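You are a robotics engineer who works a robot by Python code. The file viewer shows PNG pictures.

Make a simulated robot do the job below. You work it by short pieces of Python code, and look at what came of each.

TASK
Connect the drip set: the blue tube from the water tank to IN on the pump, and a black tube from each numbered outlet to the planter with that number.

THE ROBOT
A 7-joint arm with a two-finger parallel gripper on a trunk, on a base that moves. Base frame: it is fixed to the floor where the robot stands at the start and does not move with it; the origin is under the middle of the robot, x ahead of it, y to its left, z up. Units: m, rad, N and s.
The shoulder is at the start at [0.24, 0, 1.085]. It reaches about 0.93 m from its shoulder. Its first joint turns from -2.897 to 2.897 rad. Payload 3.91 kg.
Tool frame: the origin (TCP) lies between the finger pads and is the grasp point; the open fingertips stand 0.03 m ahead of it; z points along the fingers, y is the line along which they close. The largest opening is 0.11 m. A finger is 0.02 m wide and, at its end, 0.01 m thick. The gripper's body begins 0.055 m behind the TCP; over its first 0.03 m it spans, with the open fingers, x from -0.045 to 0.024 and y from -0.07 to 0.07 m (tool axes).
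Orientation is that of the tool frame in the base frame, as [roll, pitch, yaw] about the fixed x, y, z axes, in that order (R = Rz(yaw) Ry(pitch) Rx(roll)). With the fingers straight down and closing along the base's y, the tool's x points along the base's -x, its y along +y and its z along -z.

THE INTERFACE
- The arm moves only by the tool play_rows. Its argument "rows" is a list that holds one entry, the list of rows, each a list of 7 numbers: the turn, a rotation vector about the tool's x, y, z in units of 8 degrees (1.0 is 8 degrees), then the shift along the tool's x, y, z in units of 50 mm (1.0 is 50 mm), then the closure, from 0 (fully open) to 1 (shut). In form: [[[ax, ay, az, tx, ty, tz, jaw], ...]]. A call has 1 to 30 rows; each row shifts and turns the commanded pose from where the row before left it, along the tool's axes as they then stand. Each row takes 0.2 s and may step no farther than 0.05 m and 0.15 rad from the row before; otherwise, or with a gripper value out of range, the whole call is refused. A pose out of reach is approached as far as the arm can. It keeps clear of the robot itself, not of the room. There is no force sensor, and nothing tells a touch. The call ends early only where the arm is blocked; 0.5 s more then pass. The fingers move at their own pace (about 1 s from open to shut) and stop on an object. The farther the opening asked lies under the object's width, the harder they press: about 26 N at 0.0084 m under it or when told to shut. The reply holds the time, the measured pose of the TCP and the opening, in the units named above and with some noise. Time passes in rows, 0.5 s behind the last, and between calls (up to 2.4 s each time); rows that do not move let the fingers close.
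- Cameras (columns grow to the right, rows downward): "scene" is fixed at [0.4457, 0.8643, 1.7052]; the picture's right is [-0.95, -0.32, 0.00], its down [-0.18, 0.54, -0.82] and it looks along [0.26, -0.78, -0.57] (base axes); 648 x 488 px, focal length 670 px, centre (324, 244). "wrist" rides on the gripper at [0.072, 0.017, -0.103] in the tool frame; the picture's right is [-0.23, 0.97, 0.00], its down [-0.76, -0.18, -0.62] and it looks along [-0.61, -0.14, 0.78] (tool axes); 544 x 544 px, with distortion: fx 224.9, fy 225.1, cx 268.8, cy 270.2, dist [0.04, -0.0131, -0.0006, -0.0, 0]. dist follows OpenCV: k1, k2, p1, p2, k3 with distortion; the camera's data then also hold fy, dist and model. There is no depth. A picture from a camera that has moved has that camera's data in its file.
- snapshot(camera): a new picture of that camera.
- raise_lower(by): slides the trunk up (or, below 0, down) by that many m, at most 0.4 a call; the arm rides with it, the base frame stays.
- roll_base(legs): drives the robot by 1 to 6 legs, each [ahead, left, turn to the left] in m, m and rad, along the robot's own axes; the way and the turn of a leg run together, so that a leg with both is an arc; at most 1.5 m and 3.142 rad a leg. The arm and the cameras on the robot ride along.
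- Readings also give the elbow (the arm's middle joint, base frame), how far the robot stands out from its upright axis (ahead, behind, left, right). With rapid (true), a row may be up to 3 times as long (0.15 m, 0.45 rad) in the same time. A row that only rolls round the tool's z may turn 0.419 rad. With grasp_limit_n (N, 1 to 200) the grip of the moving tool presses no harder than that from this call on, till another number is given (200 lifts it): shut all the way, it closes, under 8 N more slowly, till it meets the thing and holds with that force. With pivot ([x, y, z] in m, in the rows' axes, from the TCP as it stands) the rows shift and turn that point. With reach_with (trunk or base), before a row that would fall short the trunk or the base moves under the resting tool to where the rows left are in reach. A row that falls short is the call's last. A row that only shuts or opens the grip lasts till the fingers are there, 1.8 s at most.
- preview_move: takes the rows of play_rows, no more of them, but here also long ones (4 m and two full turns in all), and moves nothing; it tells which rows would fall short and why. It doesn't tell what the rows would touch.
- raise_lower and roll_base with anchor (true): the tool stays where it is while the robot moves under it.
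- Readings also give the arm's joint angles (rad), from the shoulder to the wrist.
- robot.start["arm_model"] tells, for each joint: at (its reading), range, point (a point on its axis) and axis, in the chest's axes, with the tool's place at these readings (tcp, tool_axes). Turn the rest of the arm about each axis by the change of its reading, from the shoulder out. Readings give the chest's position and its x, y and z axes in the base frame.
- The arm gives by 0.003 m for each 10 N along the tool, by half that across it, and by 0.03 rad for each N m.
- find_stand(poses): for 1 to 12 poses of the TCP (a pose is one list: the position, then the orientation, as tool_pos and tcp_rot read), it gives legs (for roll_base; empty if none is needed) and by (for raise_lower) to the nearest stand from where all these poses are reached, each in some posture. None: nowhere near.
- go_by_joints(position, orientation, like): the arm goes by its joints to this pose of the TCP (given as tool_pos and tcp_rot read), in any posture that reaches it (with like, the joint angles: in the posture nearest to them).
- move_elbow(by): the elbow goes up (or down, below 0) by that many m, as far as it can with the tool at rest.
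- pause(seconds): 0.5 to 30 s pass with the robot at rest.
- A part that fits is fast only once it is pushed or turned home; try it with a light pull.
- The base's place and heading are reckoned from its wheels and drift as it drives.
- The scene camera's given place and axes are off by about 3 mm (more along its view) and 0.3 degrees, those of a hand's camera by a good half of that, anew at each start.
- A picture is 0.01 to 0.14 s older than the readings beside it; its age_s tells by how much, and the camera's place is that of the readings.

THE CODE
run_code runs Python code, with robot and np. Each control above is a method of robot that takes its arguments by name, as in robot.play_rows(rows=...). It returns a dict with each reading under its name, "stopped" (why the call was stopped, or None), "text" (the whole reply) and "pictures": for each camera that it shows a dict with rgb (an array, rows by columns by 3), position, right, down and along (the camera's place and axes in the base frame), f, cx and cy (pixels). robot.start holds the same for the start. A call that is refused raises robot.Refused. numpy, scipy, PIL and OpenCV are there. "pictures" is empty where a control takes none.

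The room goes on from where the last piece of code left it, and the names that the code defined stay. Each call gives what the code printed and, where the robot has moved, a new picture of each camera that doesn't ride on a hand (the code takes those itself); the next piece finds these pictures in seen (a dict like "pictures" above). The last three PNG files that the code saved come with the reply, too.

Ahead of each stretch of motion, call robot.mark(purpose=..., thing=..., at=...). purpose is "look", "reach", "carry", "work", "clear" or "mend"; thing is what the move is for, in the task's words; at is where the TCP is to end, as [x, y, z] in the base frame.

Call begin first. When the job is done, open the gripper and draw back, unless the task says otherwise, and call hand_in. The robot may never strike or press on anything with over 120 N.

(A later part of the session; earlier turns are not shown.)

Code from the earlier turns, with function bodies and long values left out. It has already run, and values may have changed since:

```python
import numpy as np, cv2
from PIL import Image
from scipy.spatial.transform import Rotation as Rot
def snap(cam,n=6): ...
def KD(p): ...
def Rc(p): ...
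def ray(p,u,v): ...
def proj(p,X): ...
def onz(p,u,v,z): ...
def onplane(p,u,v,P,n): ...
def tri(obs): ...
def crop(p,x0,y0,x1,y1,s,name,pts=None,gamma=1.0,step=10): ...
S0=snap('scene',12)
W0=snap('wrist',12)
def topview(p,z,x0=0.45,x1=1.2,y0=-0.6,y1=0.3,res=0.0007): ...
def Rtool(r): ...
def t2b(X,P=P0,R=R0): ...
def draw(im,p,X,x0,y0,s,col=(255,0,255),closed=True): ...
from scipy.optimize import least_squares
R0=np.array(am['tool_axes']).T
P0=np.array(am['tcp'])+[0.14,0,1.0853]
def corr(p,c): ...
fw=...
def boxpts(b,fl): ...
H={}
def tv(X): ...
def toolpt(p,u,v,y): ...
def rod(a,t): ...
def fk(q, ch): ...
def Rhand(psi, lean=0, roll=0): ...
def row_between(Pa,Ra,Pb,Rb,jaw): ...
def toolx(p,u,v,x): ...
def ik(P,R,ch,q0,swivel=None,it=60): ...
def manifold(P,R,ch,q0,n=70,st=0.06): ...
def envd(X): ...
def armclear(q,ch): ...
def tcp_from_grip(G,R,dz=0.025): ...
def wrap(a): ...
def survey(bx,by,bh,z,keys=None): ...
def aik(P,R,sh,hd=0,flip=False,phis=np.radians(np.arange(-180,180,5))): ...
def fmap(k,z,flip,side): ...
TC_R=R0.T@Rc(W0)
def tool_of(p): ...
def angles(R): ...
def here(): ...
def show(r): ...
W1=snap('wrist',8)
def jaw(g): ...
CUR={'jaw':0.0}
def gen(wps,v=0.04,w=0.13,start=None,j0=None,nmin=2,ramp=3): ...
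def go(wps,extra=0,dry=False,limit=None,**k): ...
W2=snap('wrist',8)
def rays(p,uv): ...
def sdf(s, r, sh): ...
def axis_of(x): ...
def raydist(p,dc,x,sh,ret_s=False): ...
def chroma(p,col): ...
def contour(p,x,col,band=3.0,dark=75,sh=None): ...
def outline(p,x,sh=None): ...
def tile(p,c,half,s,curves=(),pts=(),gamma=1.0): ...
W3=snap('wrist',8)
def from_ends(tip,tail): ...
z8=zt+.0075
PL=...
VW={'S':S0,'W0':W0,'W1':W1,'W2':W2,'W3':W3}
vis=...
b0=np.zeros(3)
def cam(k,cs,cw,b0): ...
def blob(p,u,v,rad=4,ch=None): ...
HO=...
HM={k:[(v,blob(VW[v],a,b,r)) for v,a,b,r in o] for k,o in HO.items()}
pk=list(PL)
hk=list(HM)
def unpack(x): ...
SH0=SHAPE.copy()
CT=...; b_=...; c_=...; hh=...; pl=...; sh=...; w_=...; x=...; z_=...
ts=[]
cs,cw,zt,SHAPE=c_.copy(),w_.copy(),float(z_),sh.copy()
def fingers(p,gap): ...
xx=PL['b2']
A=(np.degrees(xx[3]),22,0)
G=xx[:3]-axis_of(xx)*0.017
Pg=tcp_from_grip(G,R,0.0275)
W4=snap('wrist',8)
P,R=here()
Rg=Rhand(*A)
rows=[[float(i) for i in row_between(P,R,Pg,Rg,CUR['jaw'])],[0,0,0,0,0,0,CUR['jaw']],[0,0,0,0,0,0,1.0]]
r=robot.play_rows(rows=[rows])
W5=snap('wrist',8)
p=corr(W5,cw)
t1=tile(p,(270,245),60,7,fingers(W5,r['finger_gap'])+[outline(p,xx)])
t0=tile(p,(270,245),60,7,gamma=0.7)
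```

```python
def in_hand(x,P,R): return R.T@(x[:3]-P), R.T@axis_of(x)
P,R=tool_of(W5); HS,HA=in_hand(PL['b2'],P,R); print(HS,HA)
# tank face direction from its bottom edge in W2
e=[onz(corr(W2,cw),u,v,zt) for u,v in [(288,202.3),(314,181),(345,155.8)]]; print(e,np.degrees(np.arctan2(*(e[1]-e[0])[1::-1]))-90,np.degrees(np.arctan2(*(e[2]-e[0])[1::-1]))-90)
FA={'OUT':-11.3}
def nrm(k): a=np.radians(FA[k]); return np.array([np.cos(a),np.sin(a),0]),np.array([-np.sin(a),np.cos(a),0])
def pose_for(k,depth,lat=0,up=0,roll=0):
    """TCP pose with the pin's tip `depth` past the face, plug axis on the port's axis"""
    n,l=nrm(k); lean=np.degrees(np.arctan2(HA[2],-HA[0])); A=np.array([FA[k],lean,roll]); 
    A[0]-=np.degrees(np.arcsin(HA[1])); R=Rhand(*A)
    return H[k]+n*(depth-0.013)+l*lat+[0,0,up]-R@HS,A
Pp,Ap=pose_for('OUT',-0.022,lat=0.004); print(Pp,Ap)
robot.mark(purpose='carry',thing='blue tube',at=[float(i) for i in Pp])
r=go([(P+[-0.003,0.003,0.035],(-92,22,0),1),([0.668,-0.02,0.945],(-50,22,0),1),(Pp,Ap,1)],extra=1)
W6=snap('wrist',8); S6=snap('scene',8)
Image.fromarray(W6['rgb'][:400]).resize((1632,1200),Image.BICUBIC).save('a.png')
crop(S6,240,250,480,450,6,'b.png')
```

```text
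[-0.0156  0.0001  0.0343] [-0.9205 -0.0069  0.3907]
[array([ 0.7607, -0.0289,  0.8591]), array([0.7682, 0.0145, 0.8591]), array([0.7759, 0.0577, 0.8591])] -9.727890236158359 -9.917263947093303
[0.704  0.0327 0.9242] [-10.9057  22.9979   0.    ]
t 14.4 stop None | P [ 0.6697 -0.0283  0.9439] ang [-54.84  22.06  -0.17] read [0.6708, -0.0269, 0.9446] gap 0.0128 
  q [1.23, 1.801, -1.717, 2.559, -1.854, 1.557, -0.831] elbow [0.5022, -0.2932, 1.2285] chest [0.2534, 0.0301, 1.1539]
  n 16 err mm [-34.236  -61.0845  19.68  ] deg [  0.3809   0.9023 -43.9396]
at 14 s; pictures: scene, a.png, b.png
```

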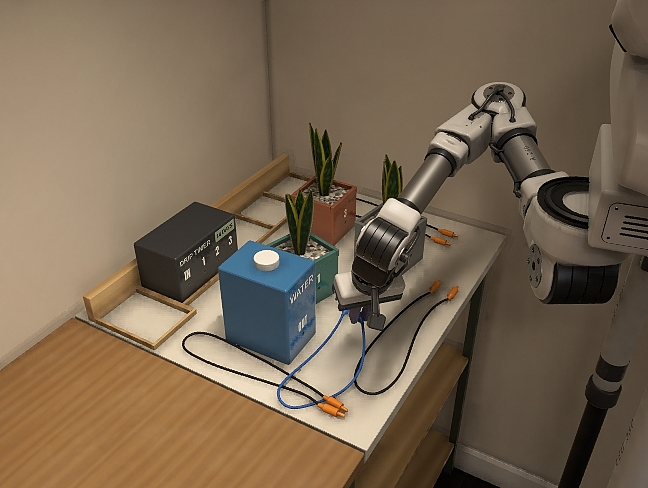

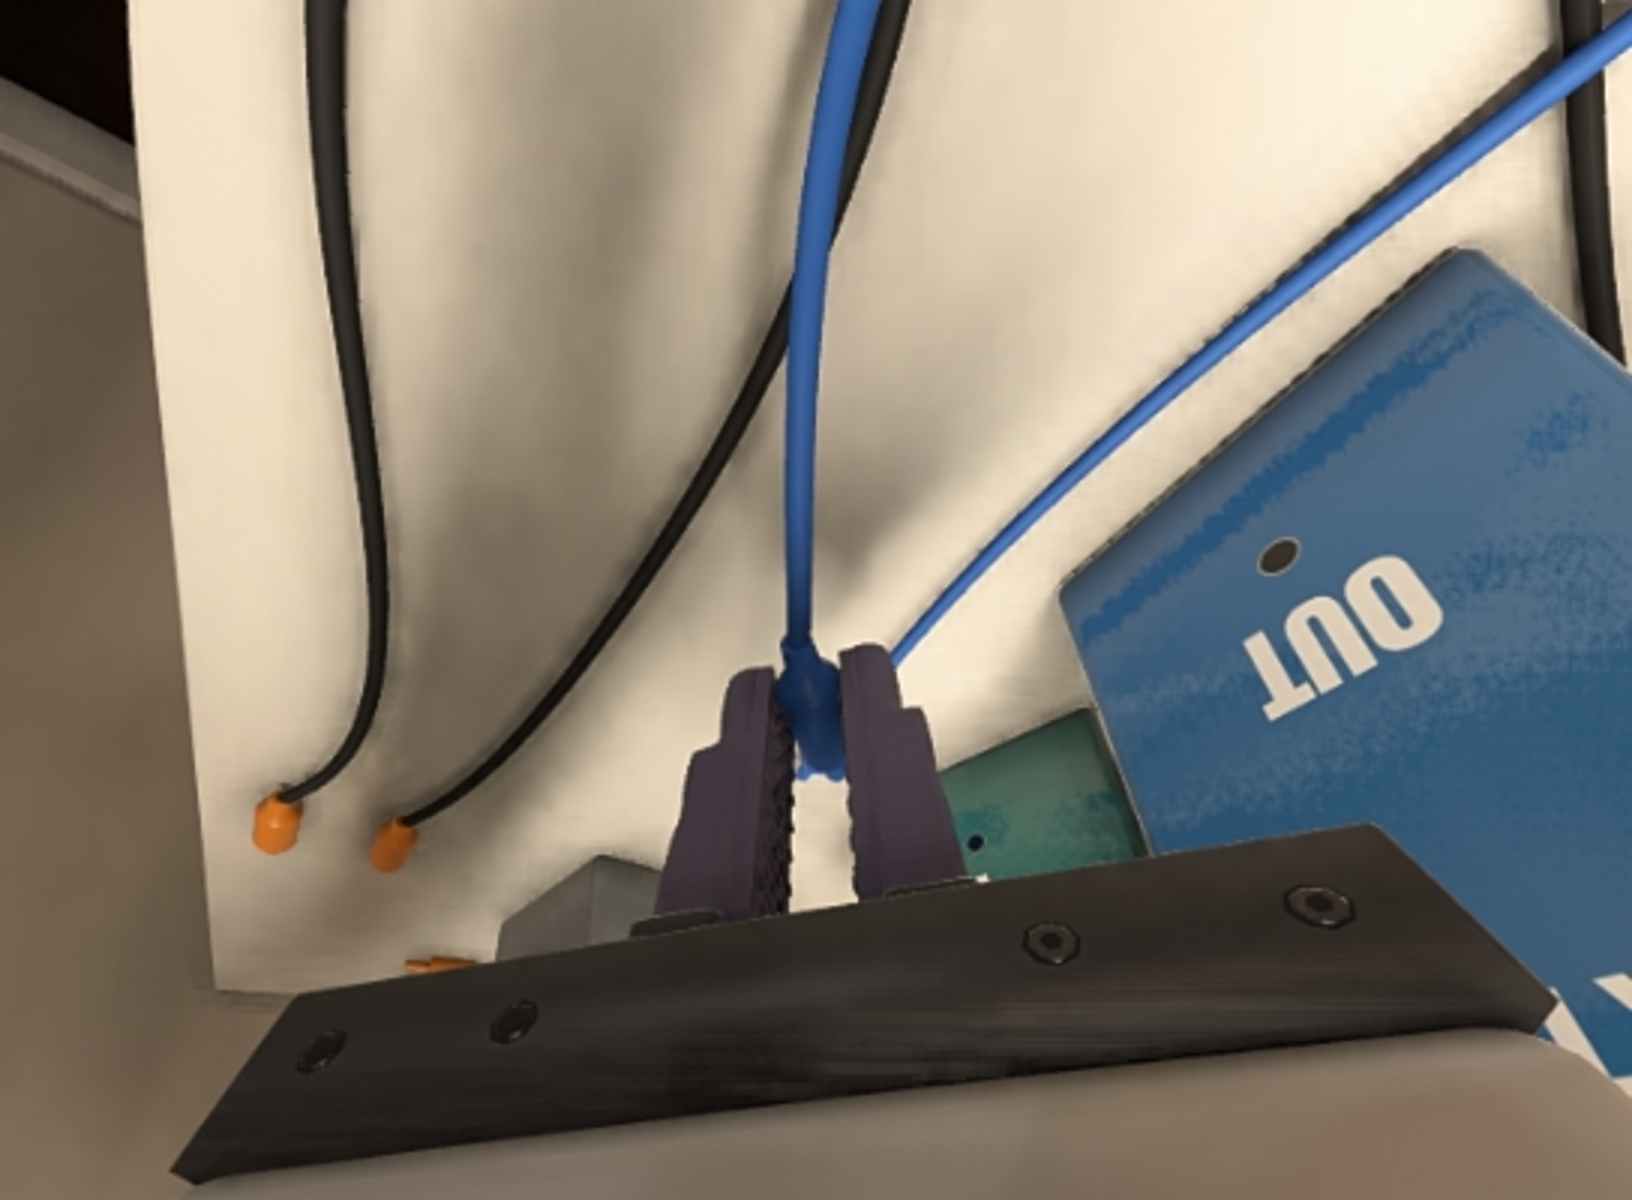

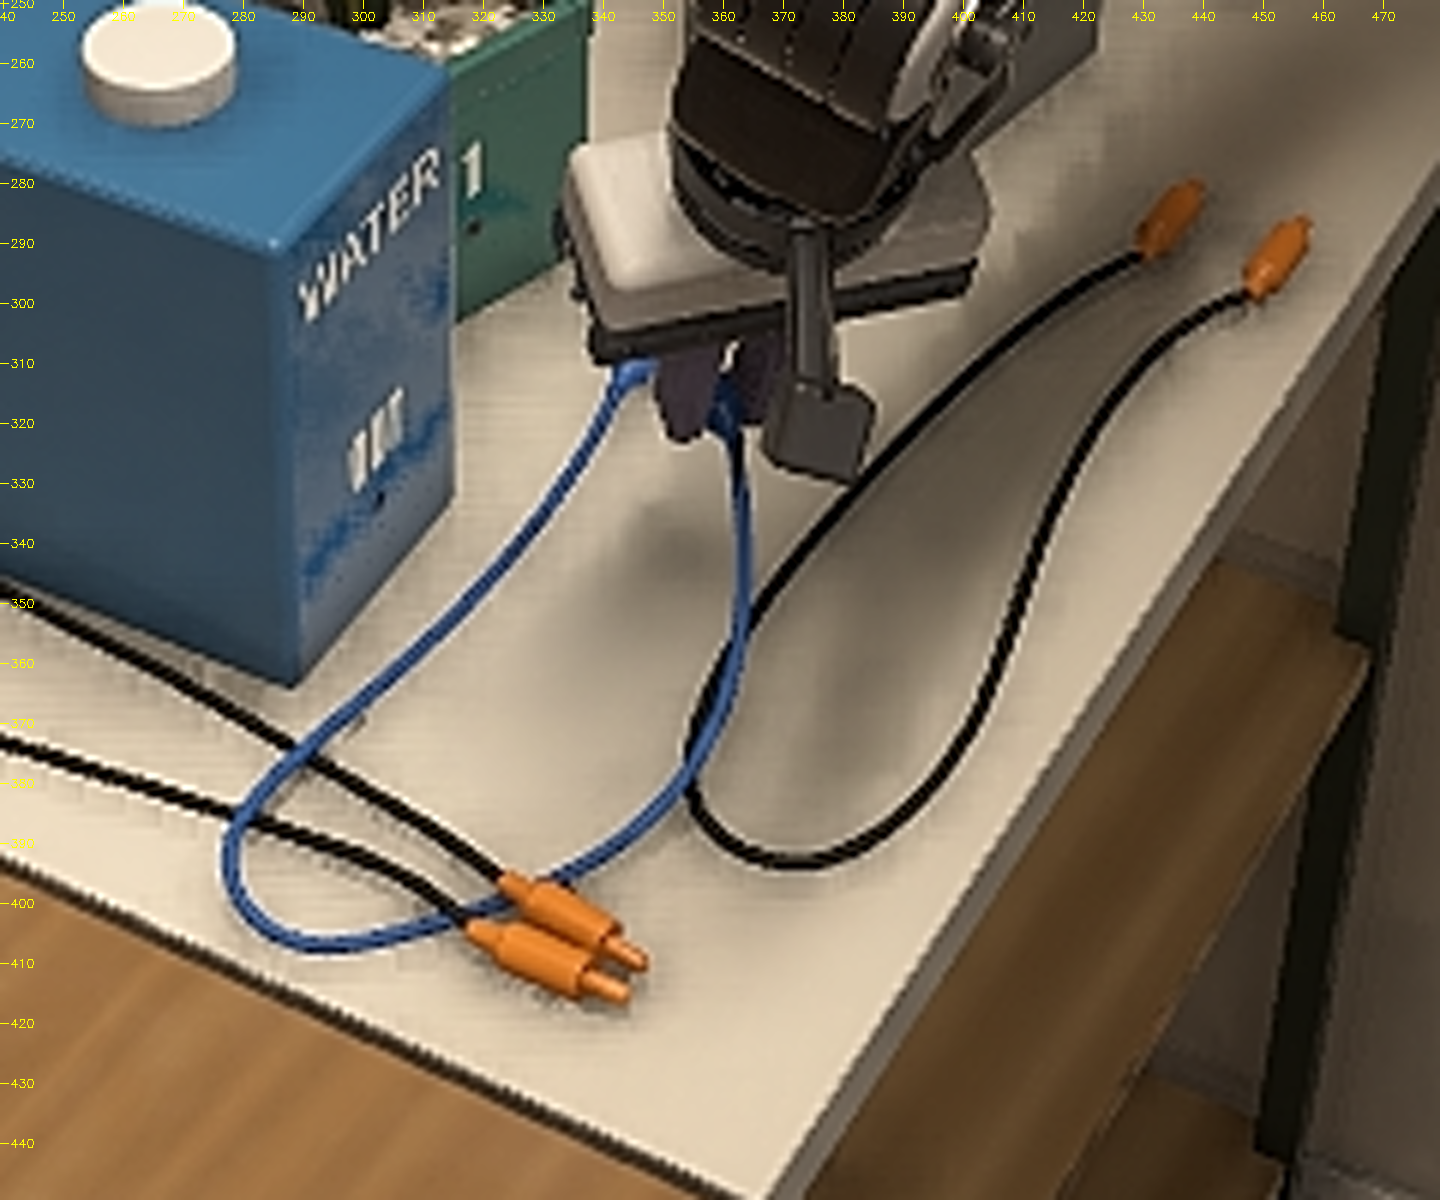

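```python
print(r['text'])
def fit_hole(obs,sig=None):
    X0=tri([(p,*uv) for p,uv in obs])[0]
    def f(X): return np.concatenate([np.r_[(proj(p,X)[0]-uv)/np.hypot(0.2,0.0004*p['f']/np.linalg.norm(X-p['position']))] for p,uv in obs])
    so=least_squares(f,X0,x_scale=0.001); print('  hole',so.x,'sd',np.sqrt(np.diag(np.linalg.inv(so.jac.T@so.jac)))*1000,'res',[np.round(proj(p,so.x)[0]-uv,2) for p,uv in obs]); return so.x
Sc=corr(S0,cs)
OB={k:[(corr(VW[v],cs if v=='S' else cw),uv) for v,uv in HM[k] if v!='W0'] for k in HM}
w6=corr(W6,cw); u=blob(W6,426,185,9); print(u,proj(w6,H['OUT'])); OB['OUT'].append((w6,u)); H['OUT']=fit_hole(OB['OUT'])
u=blob(W6,324.7,280.5,4); print(u,proj(w6,H['h1'])); OB['h1'].append((w6,u)); H['h1']=fit_hole(OB['h1'])
e=[onz(w6,u/3-.33,v/3-.33,zt) for u,v in [(1068,585),(1450,252)]]; print(e,np.degrees(np.arctan2(*(e[1]-e[0])[1::-1]))-90)
FA['OUT']=-10.0
Pp,Ap=pose_for('OUT',-0.010,lat=0.002); print(Pp,Ap)
CUR['psi']=-55
rows,poses=go([((Pp+here()[0])/2+[0.001,0.005,0.003],(-28,22.5,0),1),(Pp,Ap,1)],dry=True)
print([round(float(np.linalg.norm(P-0.205*R[:,2]-[0.3535,0.0305,1.154])),3) for P,R in poses])
```

```text
time_s: 14.4
tool_pos: [0.6708, -0.0269, 0.9446]
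tcp_rot: [-3.138, 0.385, 2.186]
finger_gap: 0.0128
joint angles: [1.23, 1.801, -1.717, 2.559, -1.854, 1.557, -0.831]
elbow: [0.5022, -0.2932, 1.2285]
out of reach, approached as far as the arm can: row 8 (row 8: joint 4 at its end (1 is at the shoulder); short by 0.005 m and 0.052 rad)
joints allow a turn about the tool's z of: [4.014, -2.269]
trunk travel left (down, up): [-0.67, 0.012]
robot x, y, heading: [0.1117, 0.0319, 0.002]
stands out: [0.604, 0.34, 0.34, 0.388]
chest position: [0.2534, 0.0301, 1.1539]
chest axes: [[1.0, -0.0008, 0.0], [0.0008, 1.0, 0.0001], [0.0, -0.0001, 1.0]]
[425.7983 185.1381] [[426.6873 185.1805]]
  hole [0.7649 0.0164 0.8982] sd [0.5569 0.3418 0.6272] res [array([0.07, 0.15]), array([0.1 , 0.26]), array([-0.32,  0.01]), array([ 0.11, -0.02])]
[324.7386 280.5178] [[324.604  280.2615]]
  hole [ 0.7818 -0.1187  0.8971] sd [0.6691 1.1099 0.8381] res [array([-0.07, -0.1 ]), array([-0.13, -0.4 ]), array([0.26, 0.31]), array([-0.03, -0.06])]
[array([ 0.7609, -0.0292,  0.8591]), array([0.7753, 0.0619, 0.8591])] -8.975775278432963
[0.7153 0.0269 0.9237] [-9.6057 22.9979  0.    ]
9 rows every row is in reach
[0.273, 0.271, 0.27, 0.27, 0.272, 0.276, 0.281, 0.284, 0.286]
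at 14 s; pictures: scene
```

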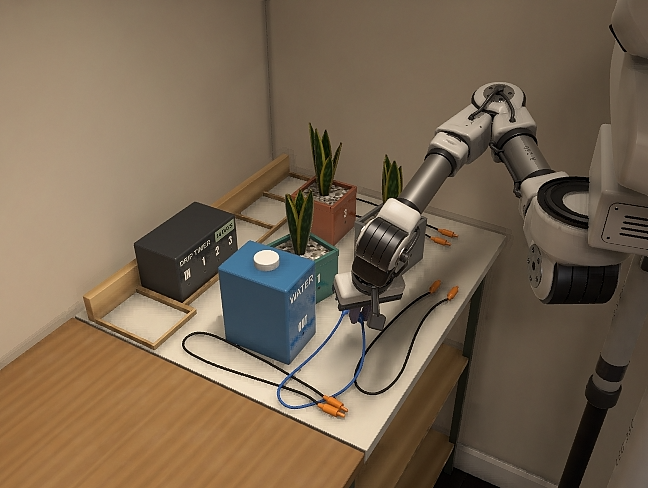

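```python
FA['OUT']=-9.7
Pp,Ap=pose_for('OUT',-0.010,lat=0.002)
wp=[([0.699,0.003,0.936],(-31,22.3,0),1),(Pp,Ap,1)]
rows,poses=go(wp,dry=True); print([round(float(np.linalg.norm(P-0.205*R[:,2]-[0.3535,0.0305,1.154])),3) for P,R in poses])
robot.mark(purpose='carry',thing='blue tube',at=[float(i) for i in Pp])
r=go(wp,extra=1)
W7=snap('wrist',8); S7=snap('scene',8)
def held(p):
    P,R=tool_of(p); a=R@HA; return np.r_[P+R@HS,np.arctan2(a[1],a[0]),np.arcsin(a[2])]
def holecurve(p,k,rad=0.0036):
    n,l=nrm(k); t=np.linspace(0,2*np.pi,30)[:,None]; return proj(p,H[k]+rad*(np.cos(t)*l+np.sin(t)*[0,0,1]))
def look(Wk,k,name='a.png',gamma=0.7):
    p=corr(Wk,cw); x=held(Wk)
    Image.fromarray(np.hstack([tile(p,(272,250),42,9,gamma=gamma),tile(p,(272,250),42,9,[outline(p,x),holecurve(p,k)],gamma=gamma)])).save(name)
    n,l=nrm(k); d=x[:3]+axis_of(x)*0.013-H[k]; print('tip depth,lat,up mm',np.round([d@n*1e3,d@l*1e3,d[2]*1e3],2),'yaw,pitch',np.round(np.degrees(x[3:])-[FA[k],0],2))
look(W7,'OUT')
im=crop(S7,240,270,420,450,7,None); 
cv2.polylines(im,[np.round((outline(Sc,held(W7))-[240,270]+.5)*7).astype(np.int32)],True,(0,255,0),1); Image.fromarray(im).save('b.png')
```

```text
9 rows every row is in reach
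[0.274, 0.275, 0.277, 0.279, 0.281, 0.283, 0.285, 0.285, 0.286]
t 16.5 stop None | P [0.717  0.0272 0.9218] ang [-9.12 23.    0.05] read [0.7167, 0.028, 0.9232] gap 0.0128 
  q [1.175, 1.791, -1.805, 2.52, -2.053, 1.25, -1.518] elbow [0.521, -0.2798, 1.2254] chest [0.2541, 0.0295, 1.1548]
  n 10 err mm [ 1.7658  0.5373 -1.8641] deg [ 0.0467 -0.0068  0.1809]
tip depth,lat,up mm [-8.35  2.98 -1.86] yaw,pitch [ 0.18 -0.  ]
at 17 s; pictures: scene, a.png, b.png
```

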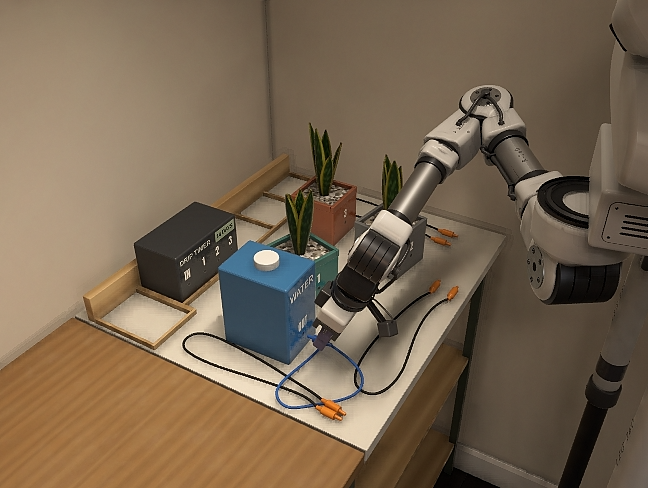

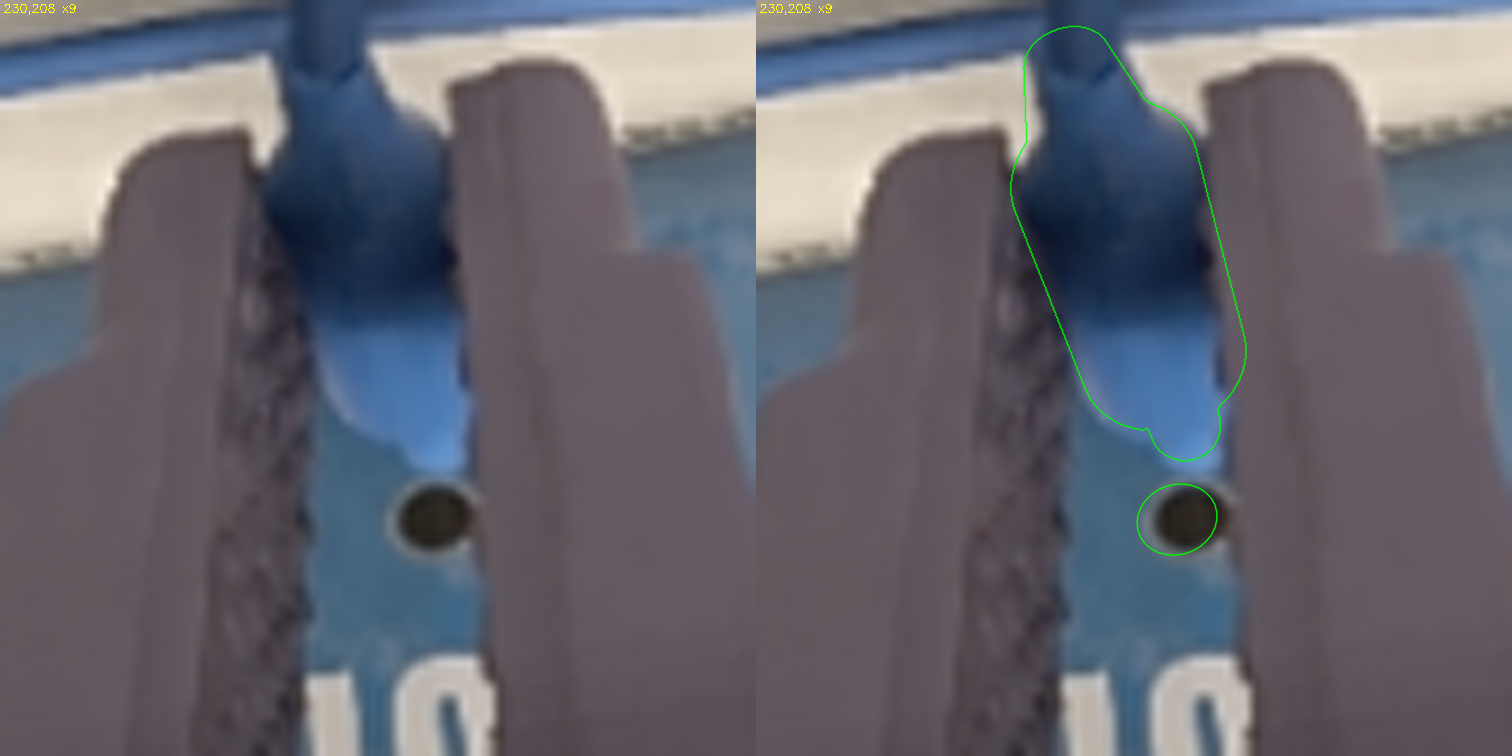

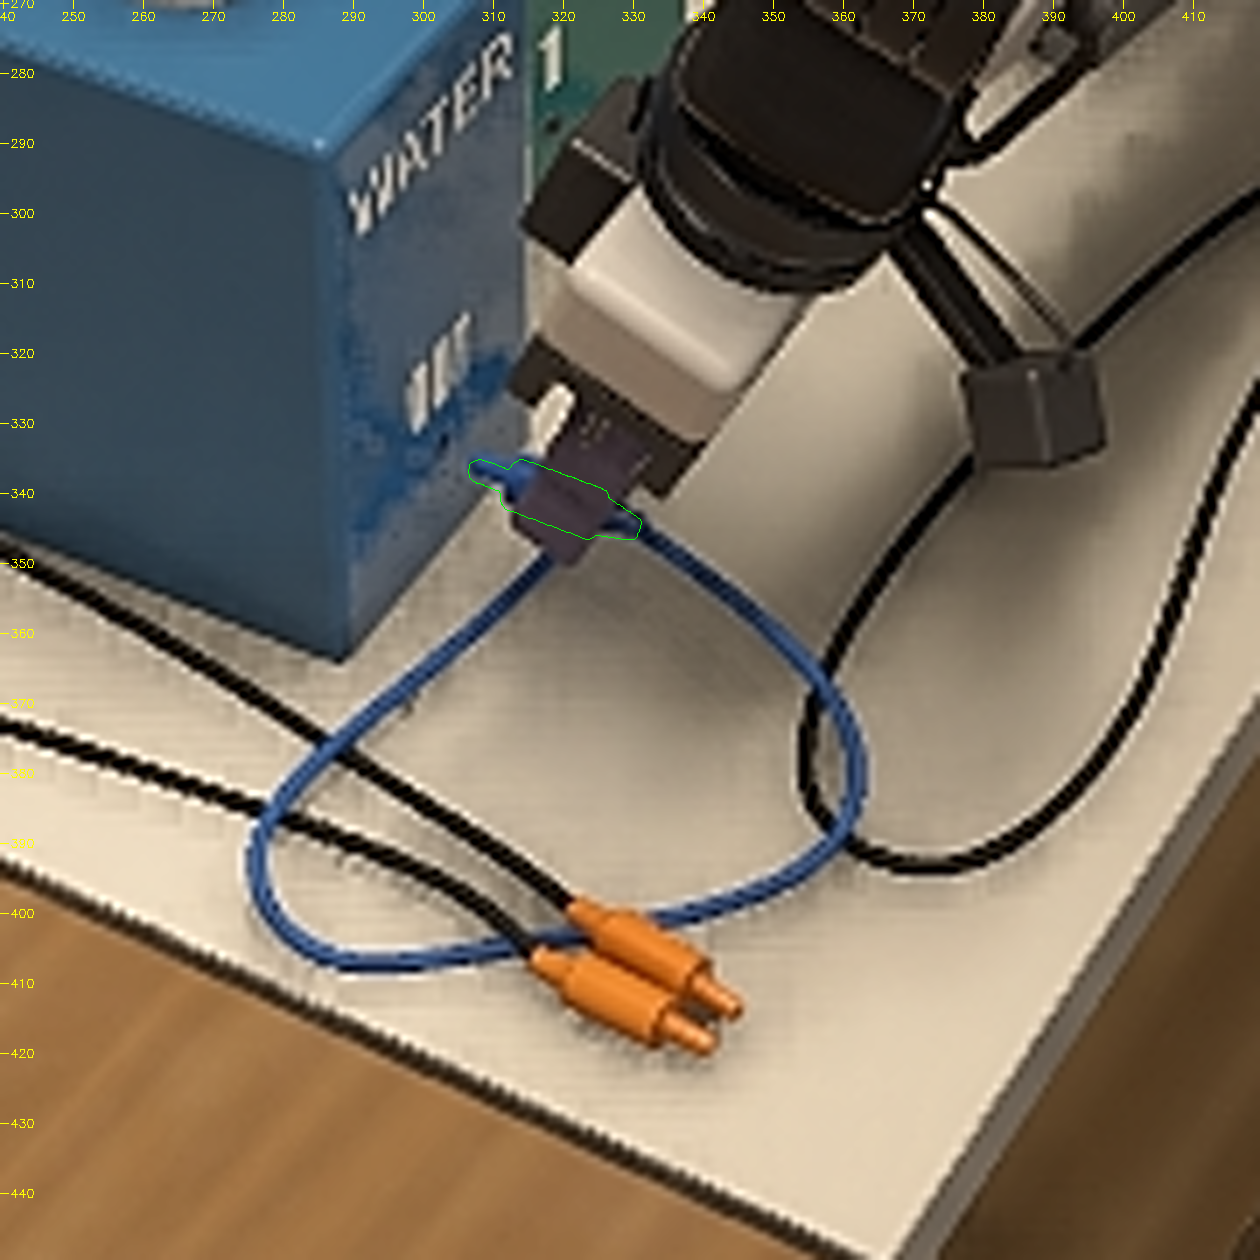

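```python
def nudge(k,fwd=0,lat=0,up=0,n=2,extra=1,jawv=None,rot=None):
    P,R=here(); nn,l=nrm(k); d=nn*fwd+l*lat+np.array([0,0,up]); j=CUR['jaw'] if jawv is None else jawv
    t=R.T@d/n/0.05; rows=[[0,0,0,*map(float,t),j]]*n+[[0,0,0,0,0,0,j]]*extra
    r=robot.play_rows(rows=[rows]); CUR['jaw']=j; show(r); P2,R2=here(); e=P2-P
    print('  asked',np.round([fwd*1e3,lat*1e3,up*1e3],2),'moved',np.round([e@nn*1e3,e@l*1e3,e[2]*1e3],2),'rot',np.round(np.degrees(Rot.from_matrix(R2@R.T).as_rotvec()),2)); return r
w7=corr(W7,cw); u=blob(W7,277.8,265,5); print(u,proj(w7,H['OUT']))
def recenter(k,p,u):
    o,d=ray(p,*u); H[k]=o+d*((H[k]-o)@d)
OB['OUT'].append((w7,u)); H['OUT']=fit_hole(OB['OUT']); recenter('OUT',w7,u)
HS=HS+TC_R@np.array([0.0003,0.0008,0])
look(W7,'OUT',name='b.png')
def offs(k,Wk=None):
    Wk=Wk or robot.snapshot(camera='wrist')['pictures']['wrist']
    x=held(Wk); n,l=nrm(k); d=x[:3]+axis_of(x)*0.013-H[k]; return np.array([d@n,d@l,d[2]])
o=offs('OUT')
robot.mark(purpose='work',thing='blue tube',at=[float(i) for i in pose_for('OUT',0.013)[0]])
r=nudge('OUT',-0.002-o[0],-o[1],-o[2])
W8=snap('wrist',8); look(W8,'OUT')
```

```text
[278.0163 265.0817] [[276.2662 265.1965]]
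  hole [0.7646 0.0168 0.8986] sd [0.5213 0.294  0.5212] res [array([0.15, 0.17]), array([0.18, 0.23]), array([-0.19, -0.16]), array([ 0.65, -0.23]), array([-1.35,  0.24])]
tip depth,lat,up mm [-7.64  1.7  -1.48] yaw,pitch [ 0.18 -0.  ]
t 17.2 stop None | P [0.721  0.0245 0.9244] ang [-9.31 23.03  0.25] read [0.7218, 0.0248, 0.9246] gap 0.0128 
  q [1.182, 1.78, -1.796, 2.506, -2.047, 1.253, -1.539] elbow [0.5163, -0.2861, 1.2248] chest [0.2534, 0.0298, 1.1565]
  asked [ 5.64 -1.7   1.48] moved [ 4.46 -1.99  2.59] rot [ 0.2  -0.06 -0.19]
tip depth,lat,up mm [-3.17 -0.34  1.13] yaw,pitch [-0.01  0.03]
at 17 s; pictures: scene, b.png, a.png
```

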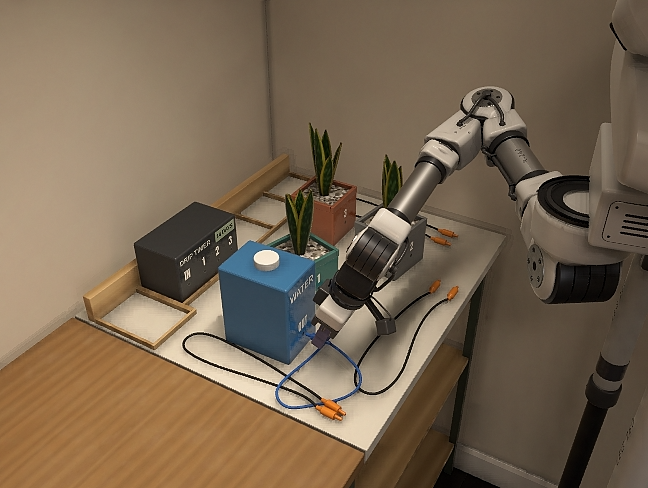

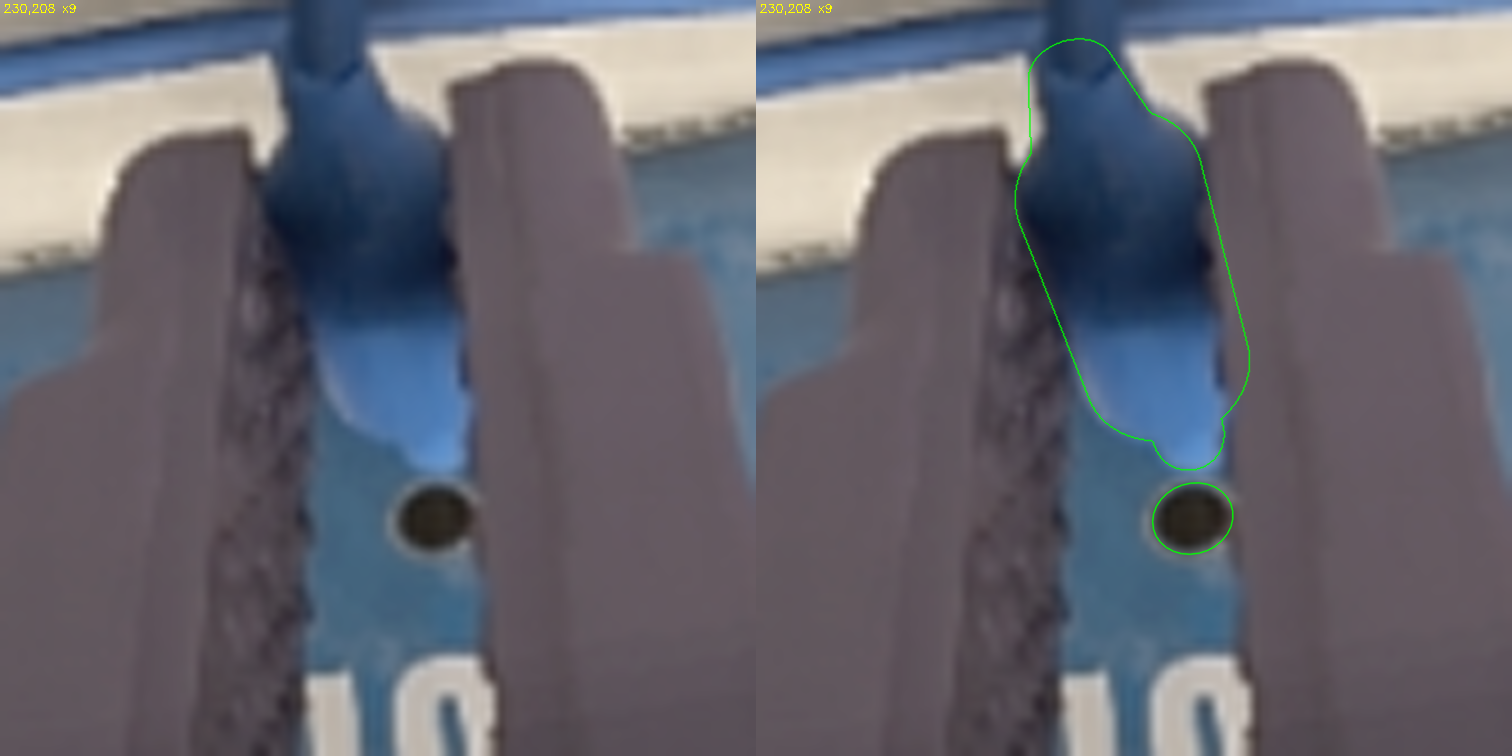

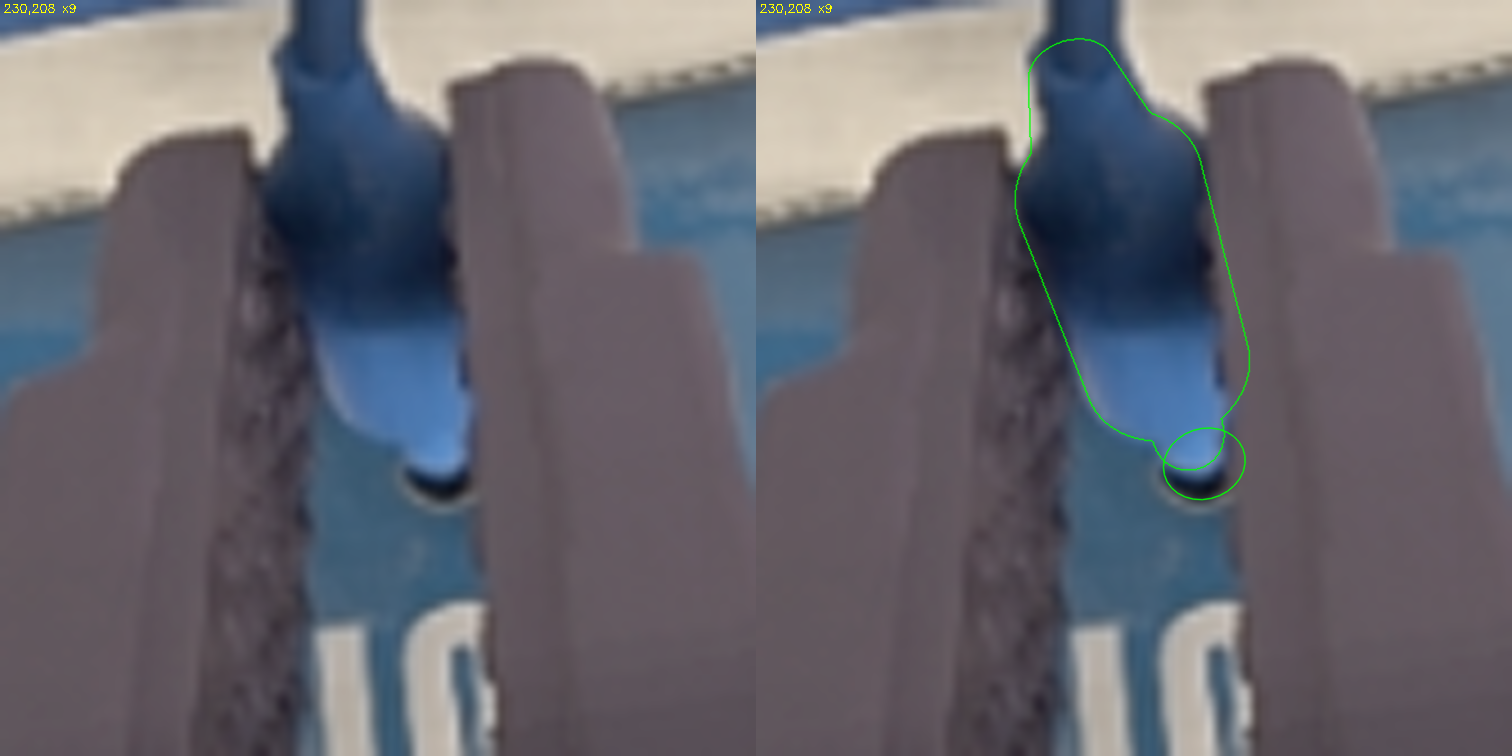

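```python
r=nudge('OUT',0.0165,0.0001,-0.0008,n=5,extra=1)
W9=snap('wrist',8); S9=snap('scene',8); look(W9,'OUT')
im=crop(S9,270,290,360,380,10,None); 
cv2.polylines(im,[np.round((outline(Sc,held(W9))-[270,290]+.5)*10).astype(np.int32)],True,(0,255,0),1); Image.fromarray(np.hstack([crop(S7,270,290,360,380,10,None),im])).save('b.png')
```

```text
t 18.5 stop None | P [0.7341 0.0225 0.9247] ang [-9.38 22.54  0.08] read [0.7348, 0.0226, 0.9241] gap 0.0128 
  q [1.168, 1.78, -1.796, 2.461, -2.023, 1.241, -1.573] elbow [0.5244, -0.2807, 1.2242] chest [0.2538, 0.0291, 1.1567]
  asked [16.5  0.1 -0.8] moved [13.22  0.21  0.35] rot [-0.09  0.51 -0.07]
tip depth,lat,up mm [ 9.84 -0.26  1.14] yaw,pitch [-0.08 -0.46]
at 19 s; pictures: scene, a.png, b.png
```

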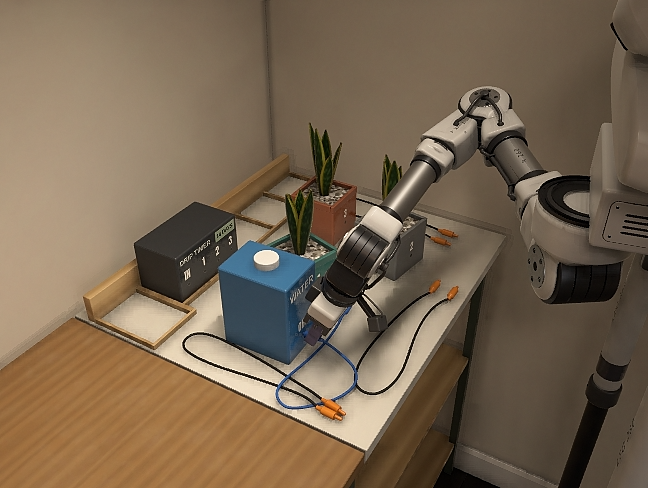

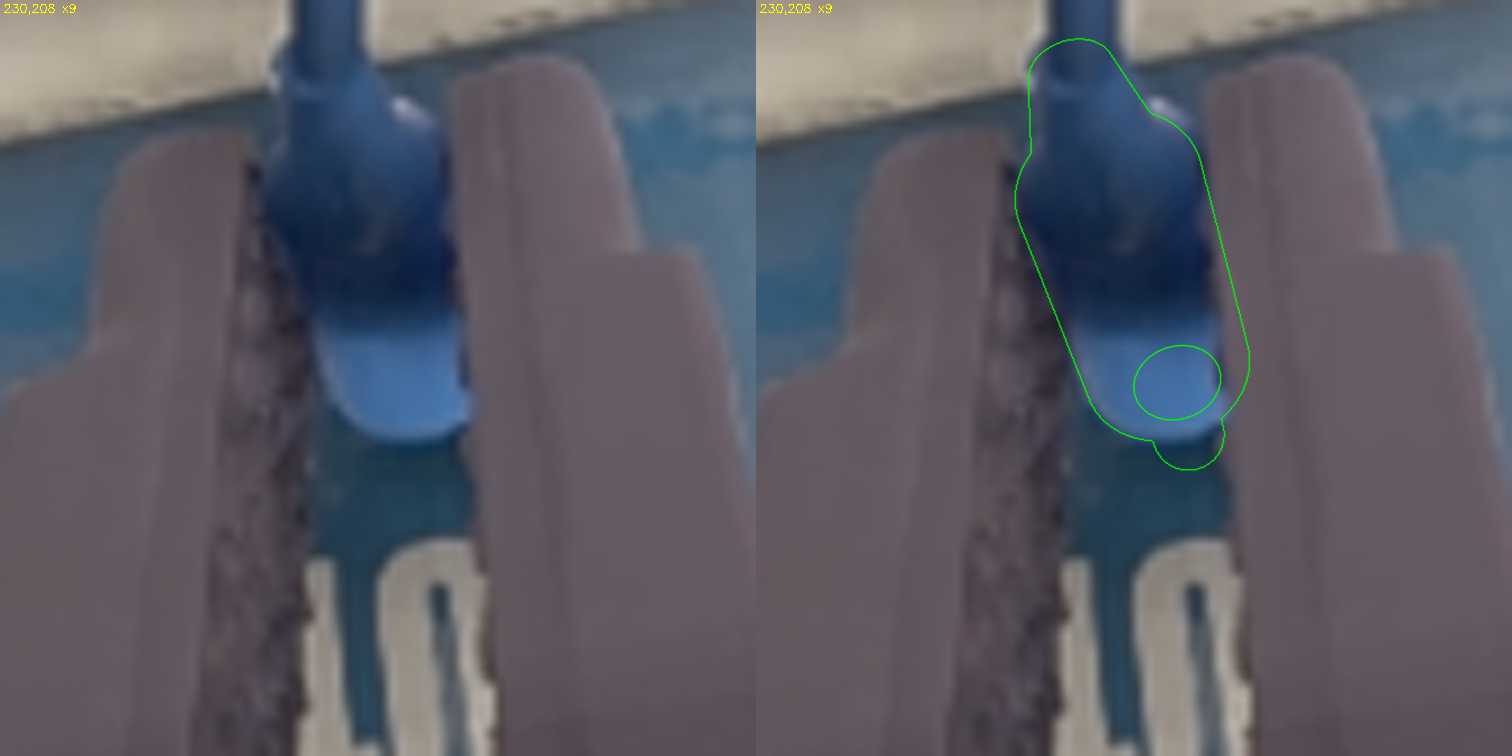

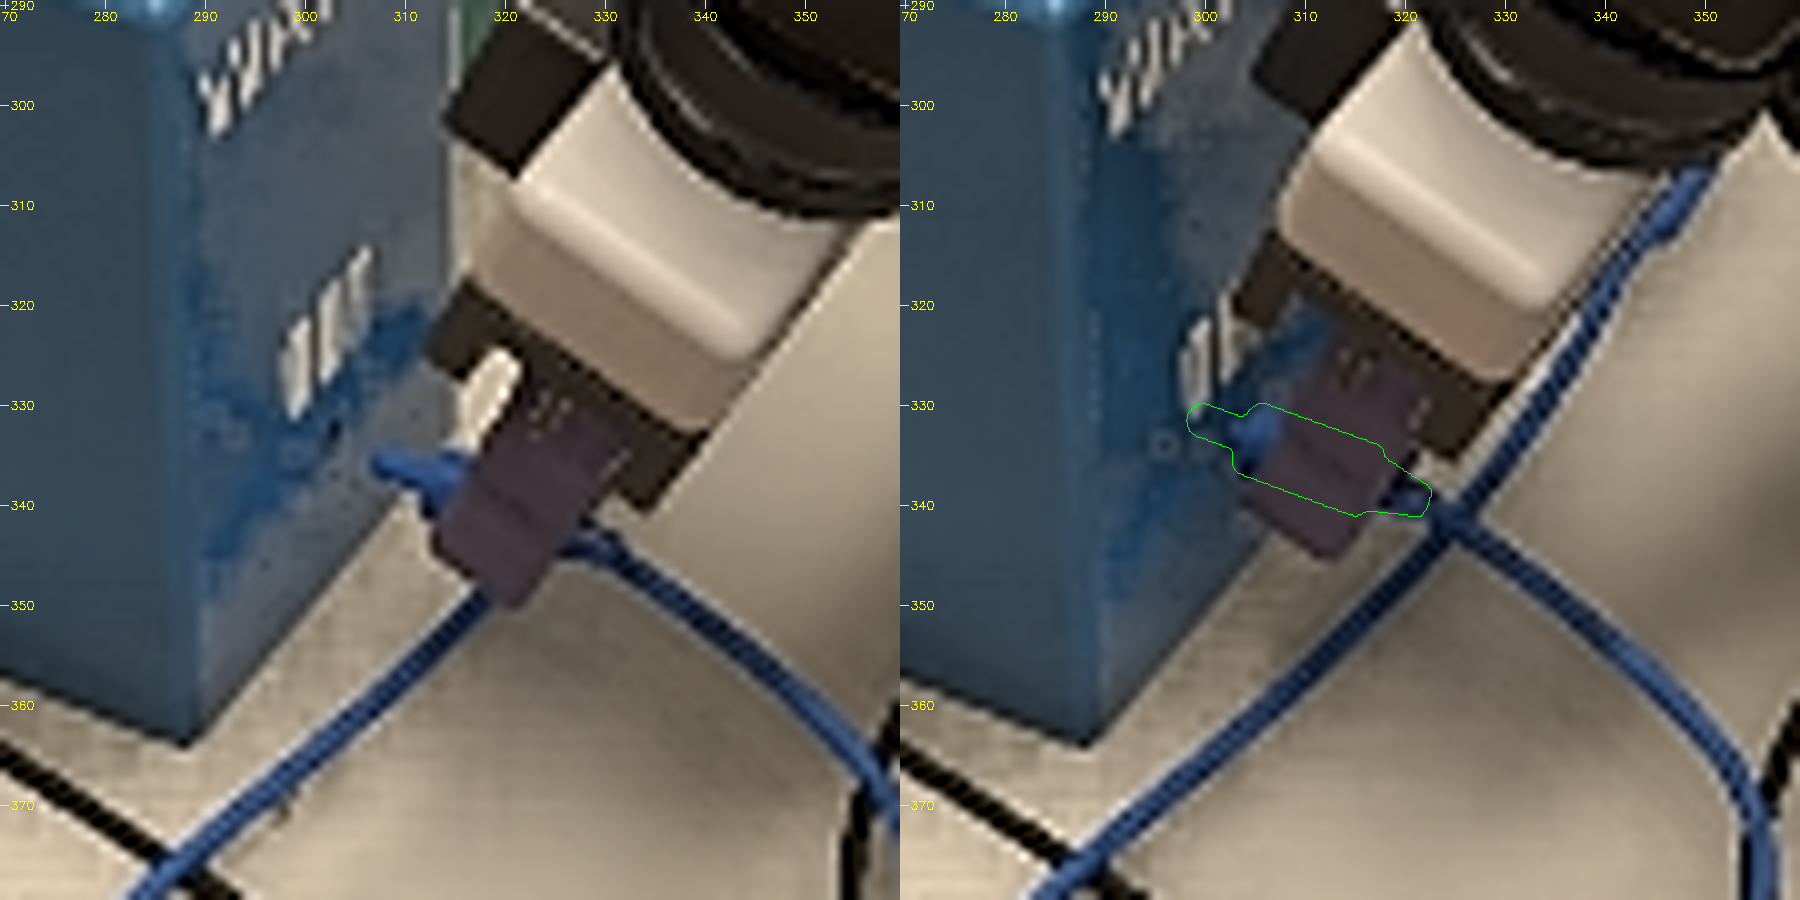

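```python
robot.mark(purpose='mend',thing='blue tube',at=[0.729,0.0234,0.9245])
r=nudge('OUT',-0.0055,0,0,n=2,extra=1)
W10=snap('wrist',8); S10=snap('scene',8); look(W10,'OUT')
```

```text
t 19.2 stop None | P [0.7341 0.0227 0.9249] ang [-9.33 23.08 -0.02] read [0.7346, 0.0226, 0.9237] gap 0.0128 
  q [1.171, 1.78, -1.799, 2.47, -2.042, 1.241, -1.56] elbow [0.5245, -0.2829, 1.223] chest [0.254, 0.03, 1.1566]
  asked [-5.5  0.   0. ] moved [-0.01  0.27  0.14] rot [-0.19 -0.52  0.05]
tip depth,lat,up mm [10.07  0.01  1.67] yaw,pitch [-0.03  0.09]
at 19 s; pictures: scene, a.png
```

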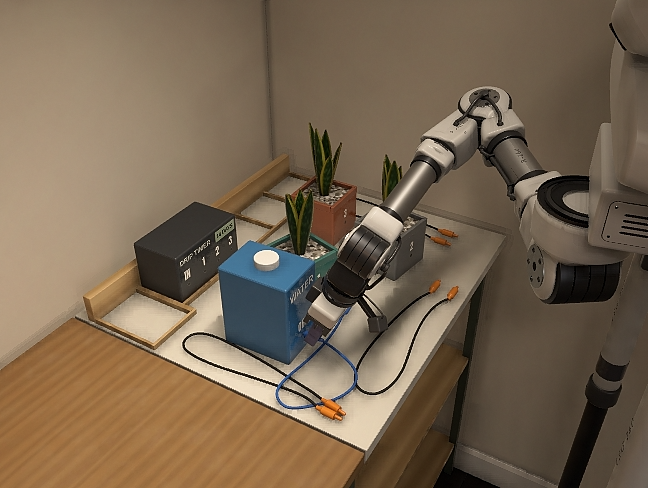

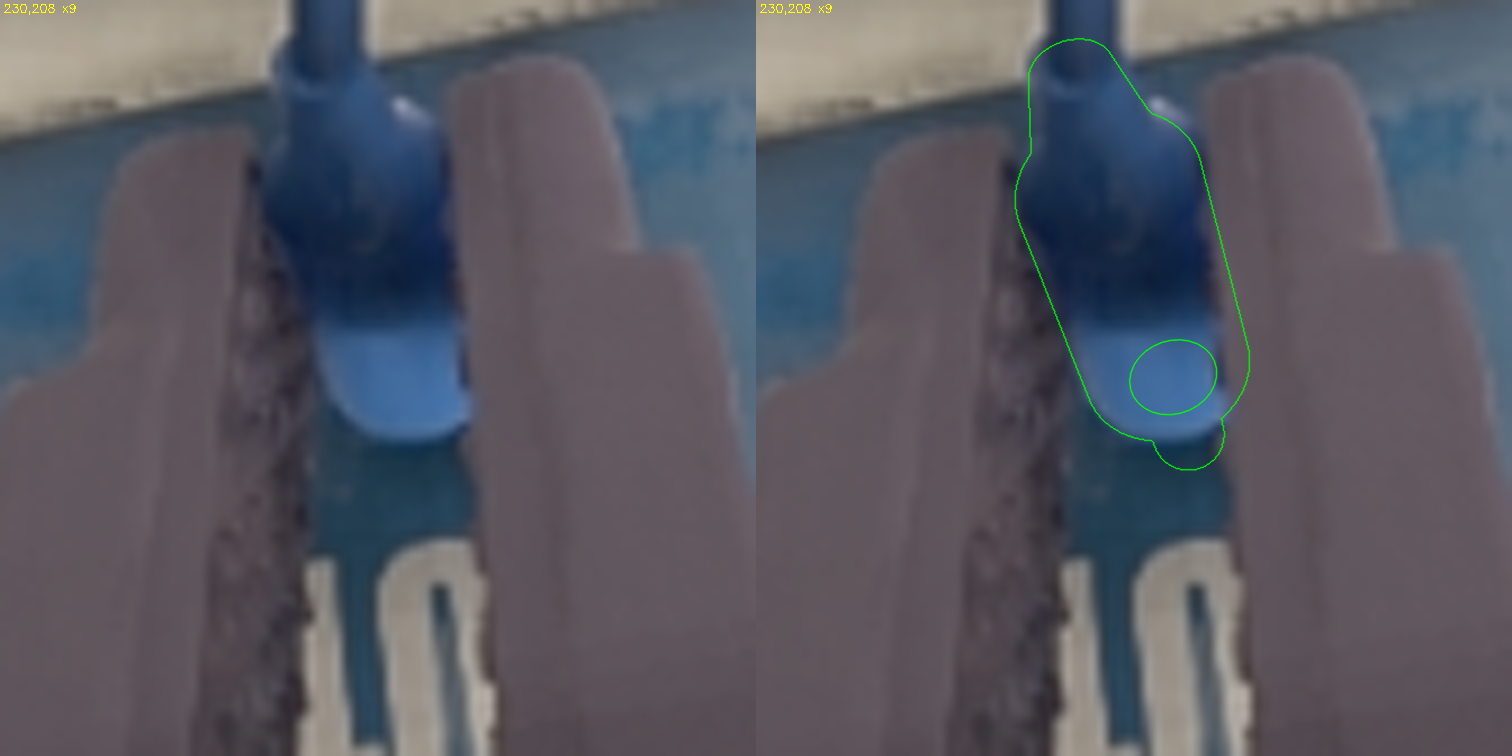

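```python
r=nudge('OUT',-0.003,0,0,n=2,extra=1)
W11=snap('wrist',8); S11=snap('scene',8); look(W11,'OUT')
def shift(a,b,x0,y0,x1,y1):
    A=a['rgb'][y0:y1,x0:x1].astype(np.float32).mean(2); B=b['rgb'][y0:y1,x0:x1].astype(np.float32).mean(2)
    M=np.eye(2,3,dtype=np.float32)
    try: cc,M=cv2.findTransformECC(A,B,M,cv2.MOTION_TRANSLATION,(3,100,1e-6),None,3); return np.round(M[:,2],2),round(cc,3)
    except Exception as e: return 'fail'
print('tank cap',shift(S0,S11,245,240,290,278),'tank corner',shift(S0,S11,278,345,300,368))
```

```text
t 19.9 stop None | P [0.7302 0.0232 0.9238] ang [-9.31 23.13  0.06] read [0.7309, 0.0224, 0.9251] gap 0.0128 
  q [1.173, 1.78, -1.801, 2.48, -2.047, 1.244, -1.552] elbow [0.523, -0.2821, 1.224] chest [0.2538, 0.03, 1.1566]
  asked [-3.  0.  0.] moved [-3.94 -0.24 -1.05] rot [ 0.07 -0.05  0.02]
tip depth,lat,up mm [ 6.14 -0.18  0.65] yaw,pitch [-0.    0.13]
tank cap (array([-0.05,  0.02], dtype=float32), 1.0) tank corner (array([ 0.08, -0.27], dtype=float32), 0.743)
at 20 s; pictures: scene, a.png
```

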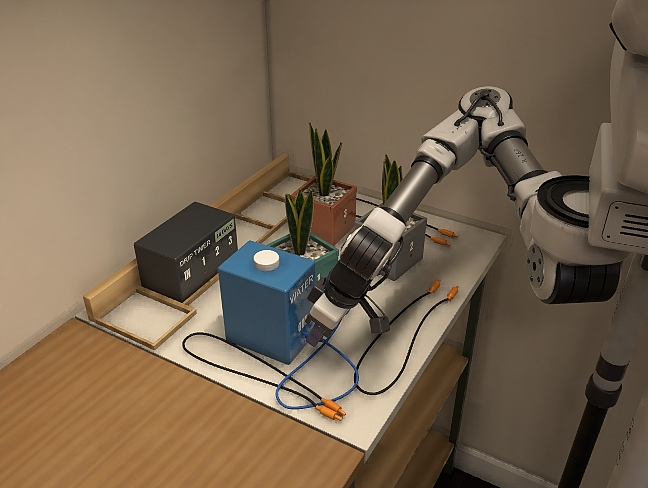

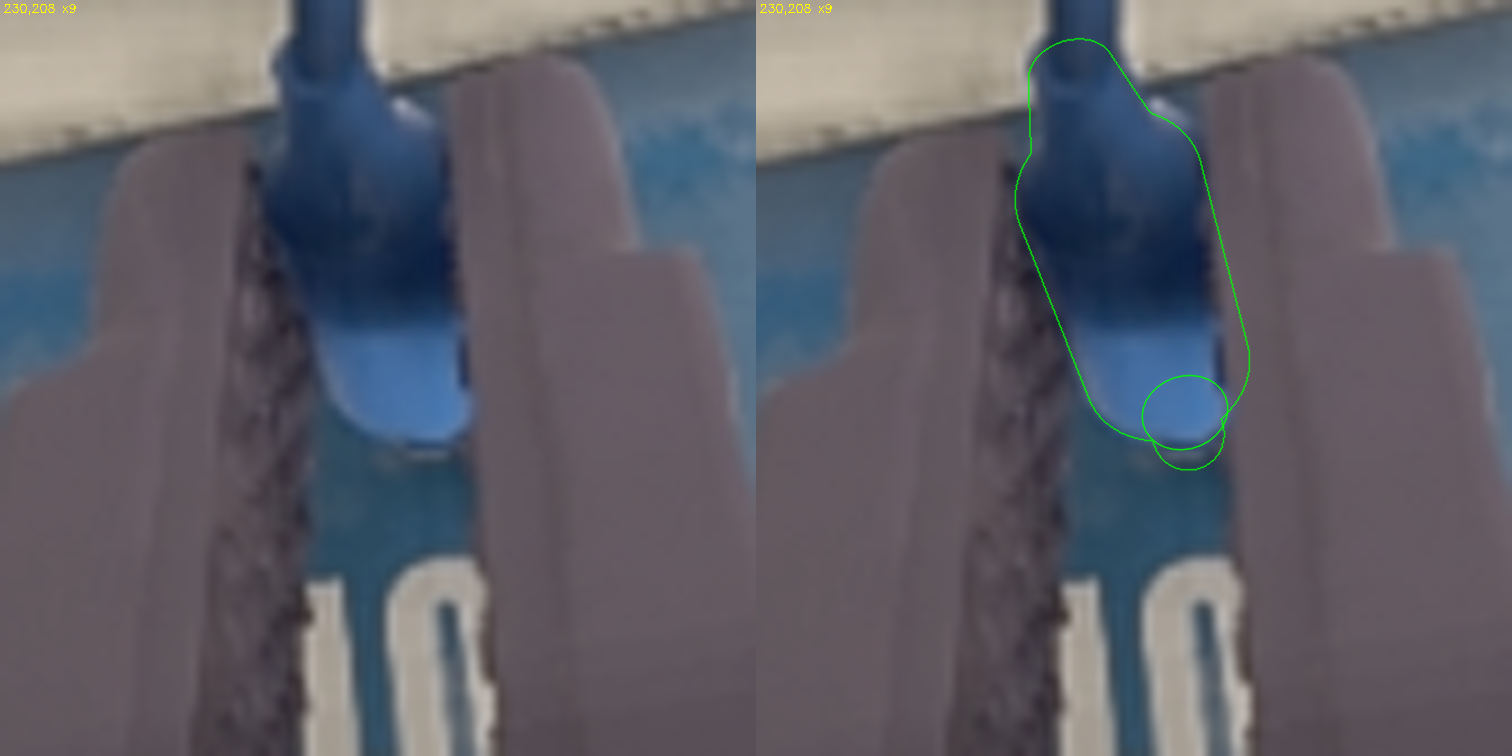

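```python
SH=np.array([0.3535,0.0305,1.156])
def wd(poses): return [round(float(np.linalg.norm(P-0.205*R[:,2]-SH)),3) for P,R in poses]
P,R=here(); n,l=nrm('OUT'); a=angles(R)
wp=[(P-n*0.016,a,1),([0.700,0.033,0.926],(-24,22,0),1),([0.660,0.042,0.93],(-68,22,0),1),([0.598,0.07,0.935],(-112,22,0),1)]
rows,poses=go(wp,dry=True); print(wd(poses))
```

```text
18 rows every row is in reach
[0.293, 0.28, 0.28, 0.281, 0.281, 0.281, 0.283, 0.286, 0.289, 0.291, 0.294, 0.296, 0.297, 0.298, 0.298, 0.298, 0.297, 0.296]
at 20 s; pictures: scene
```

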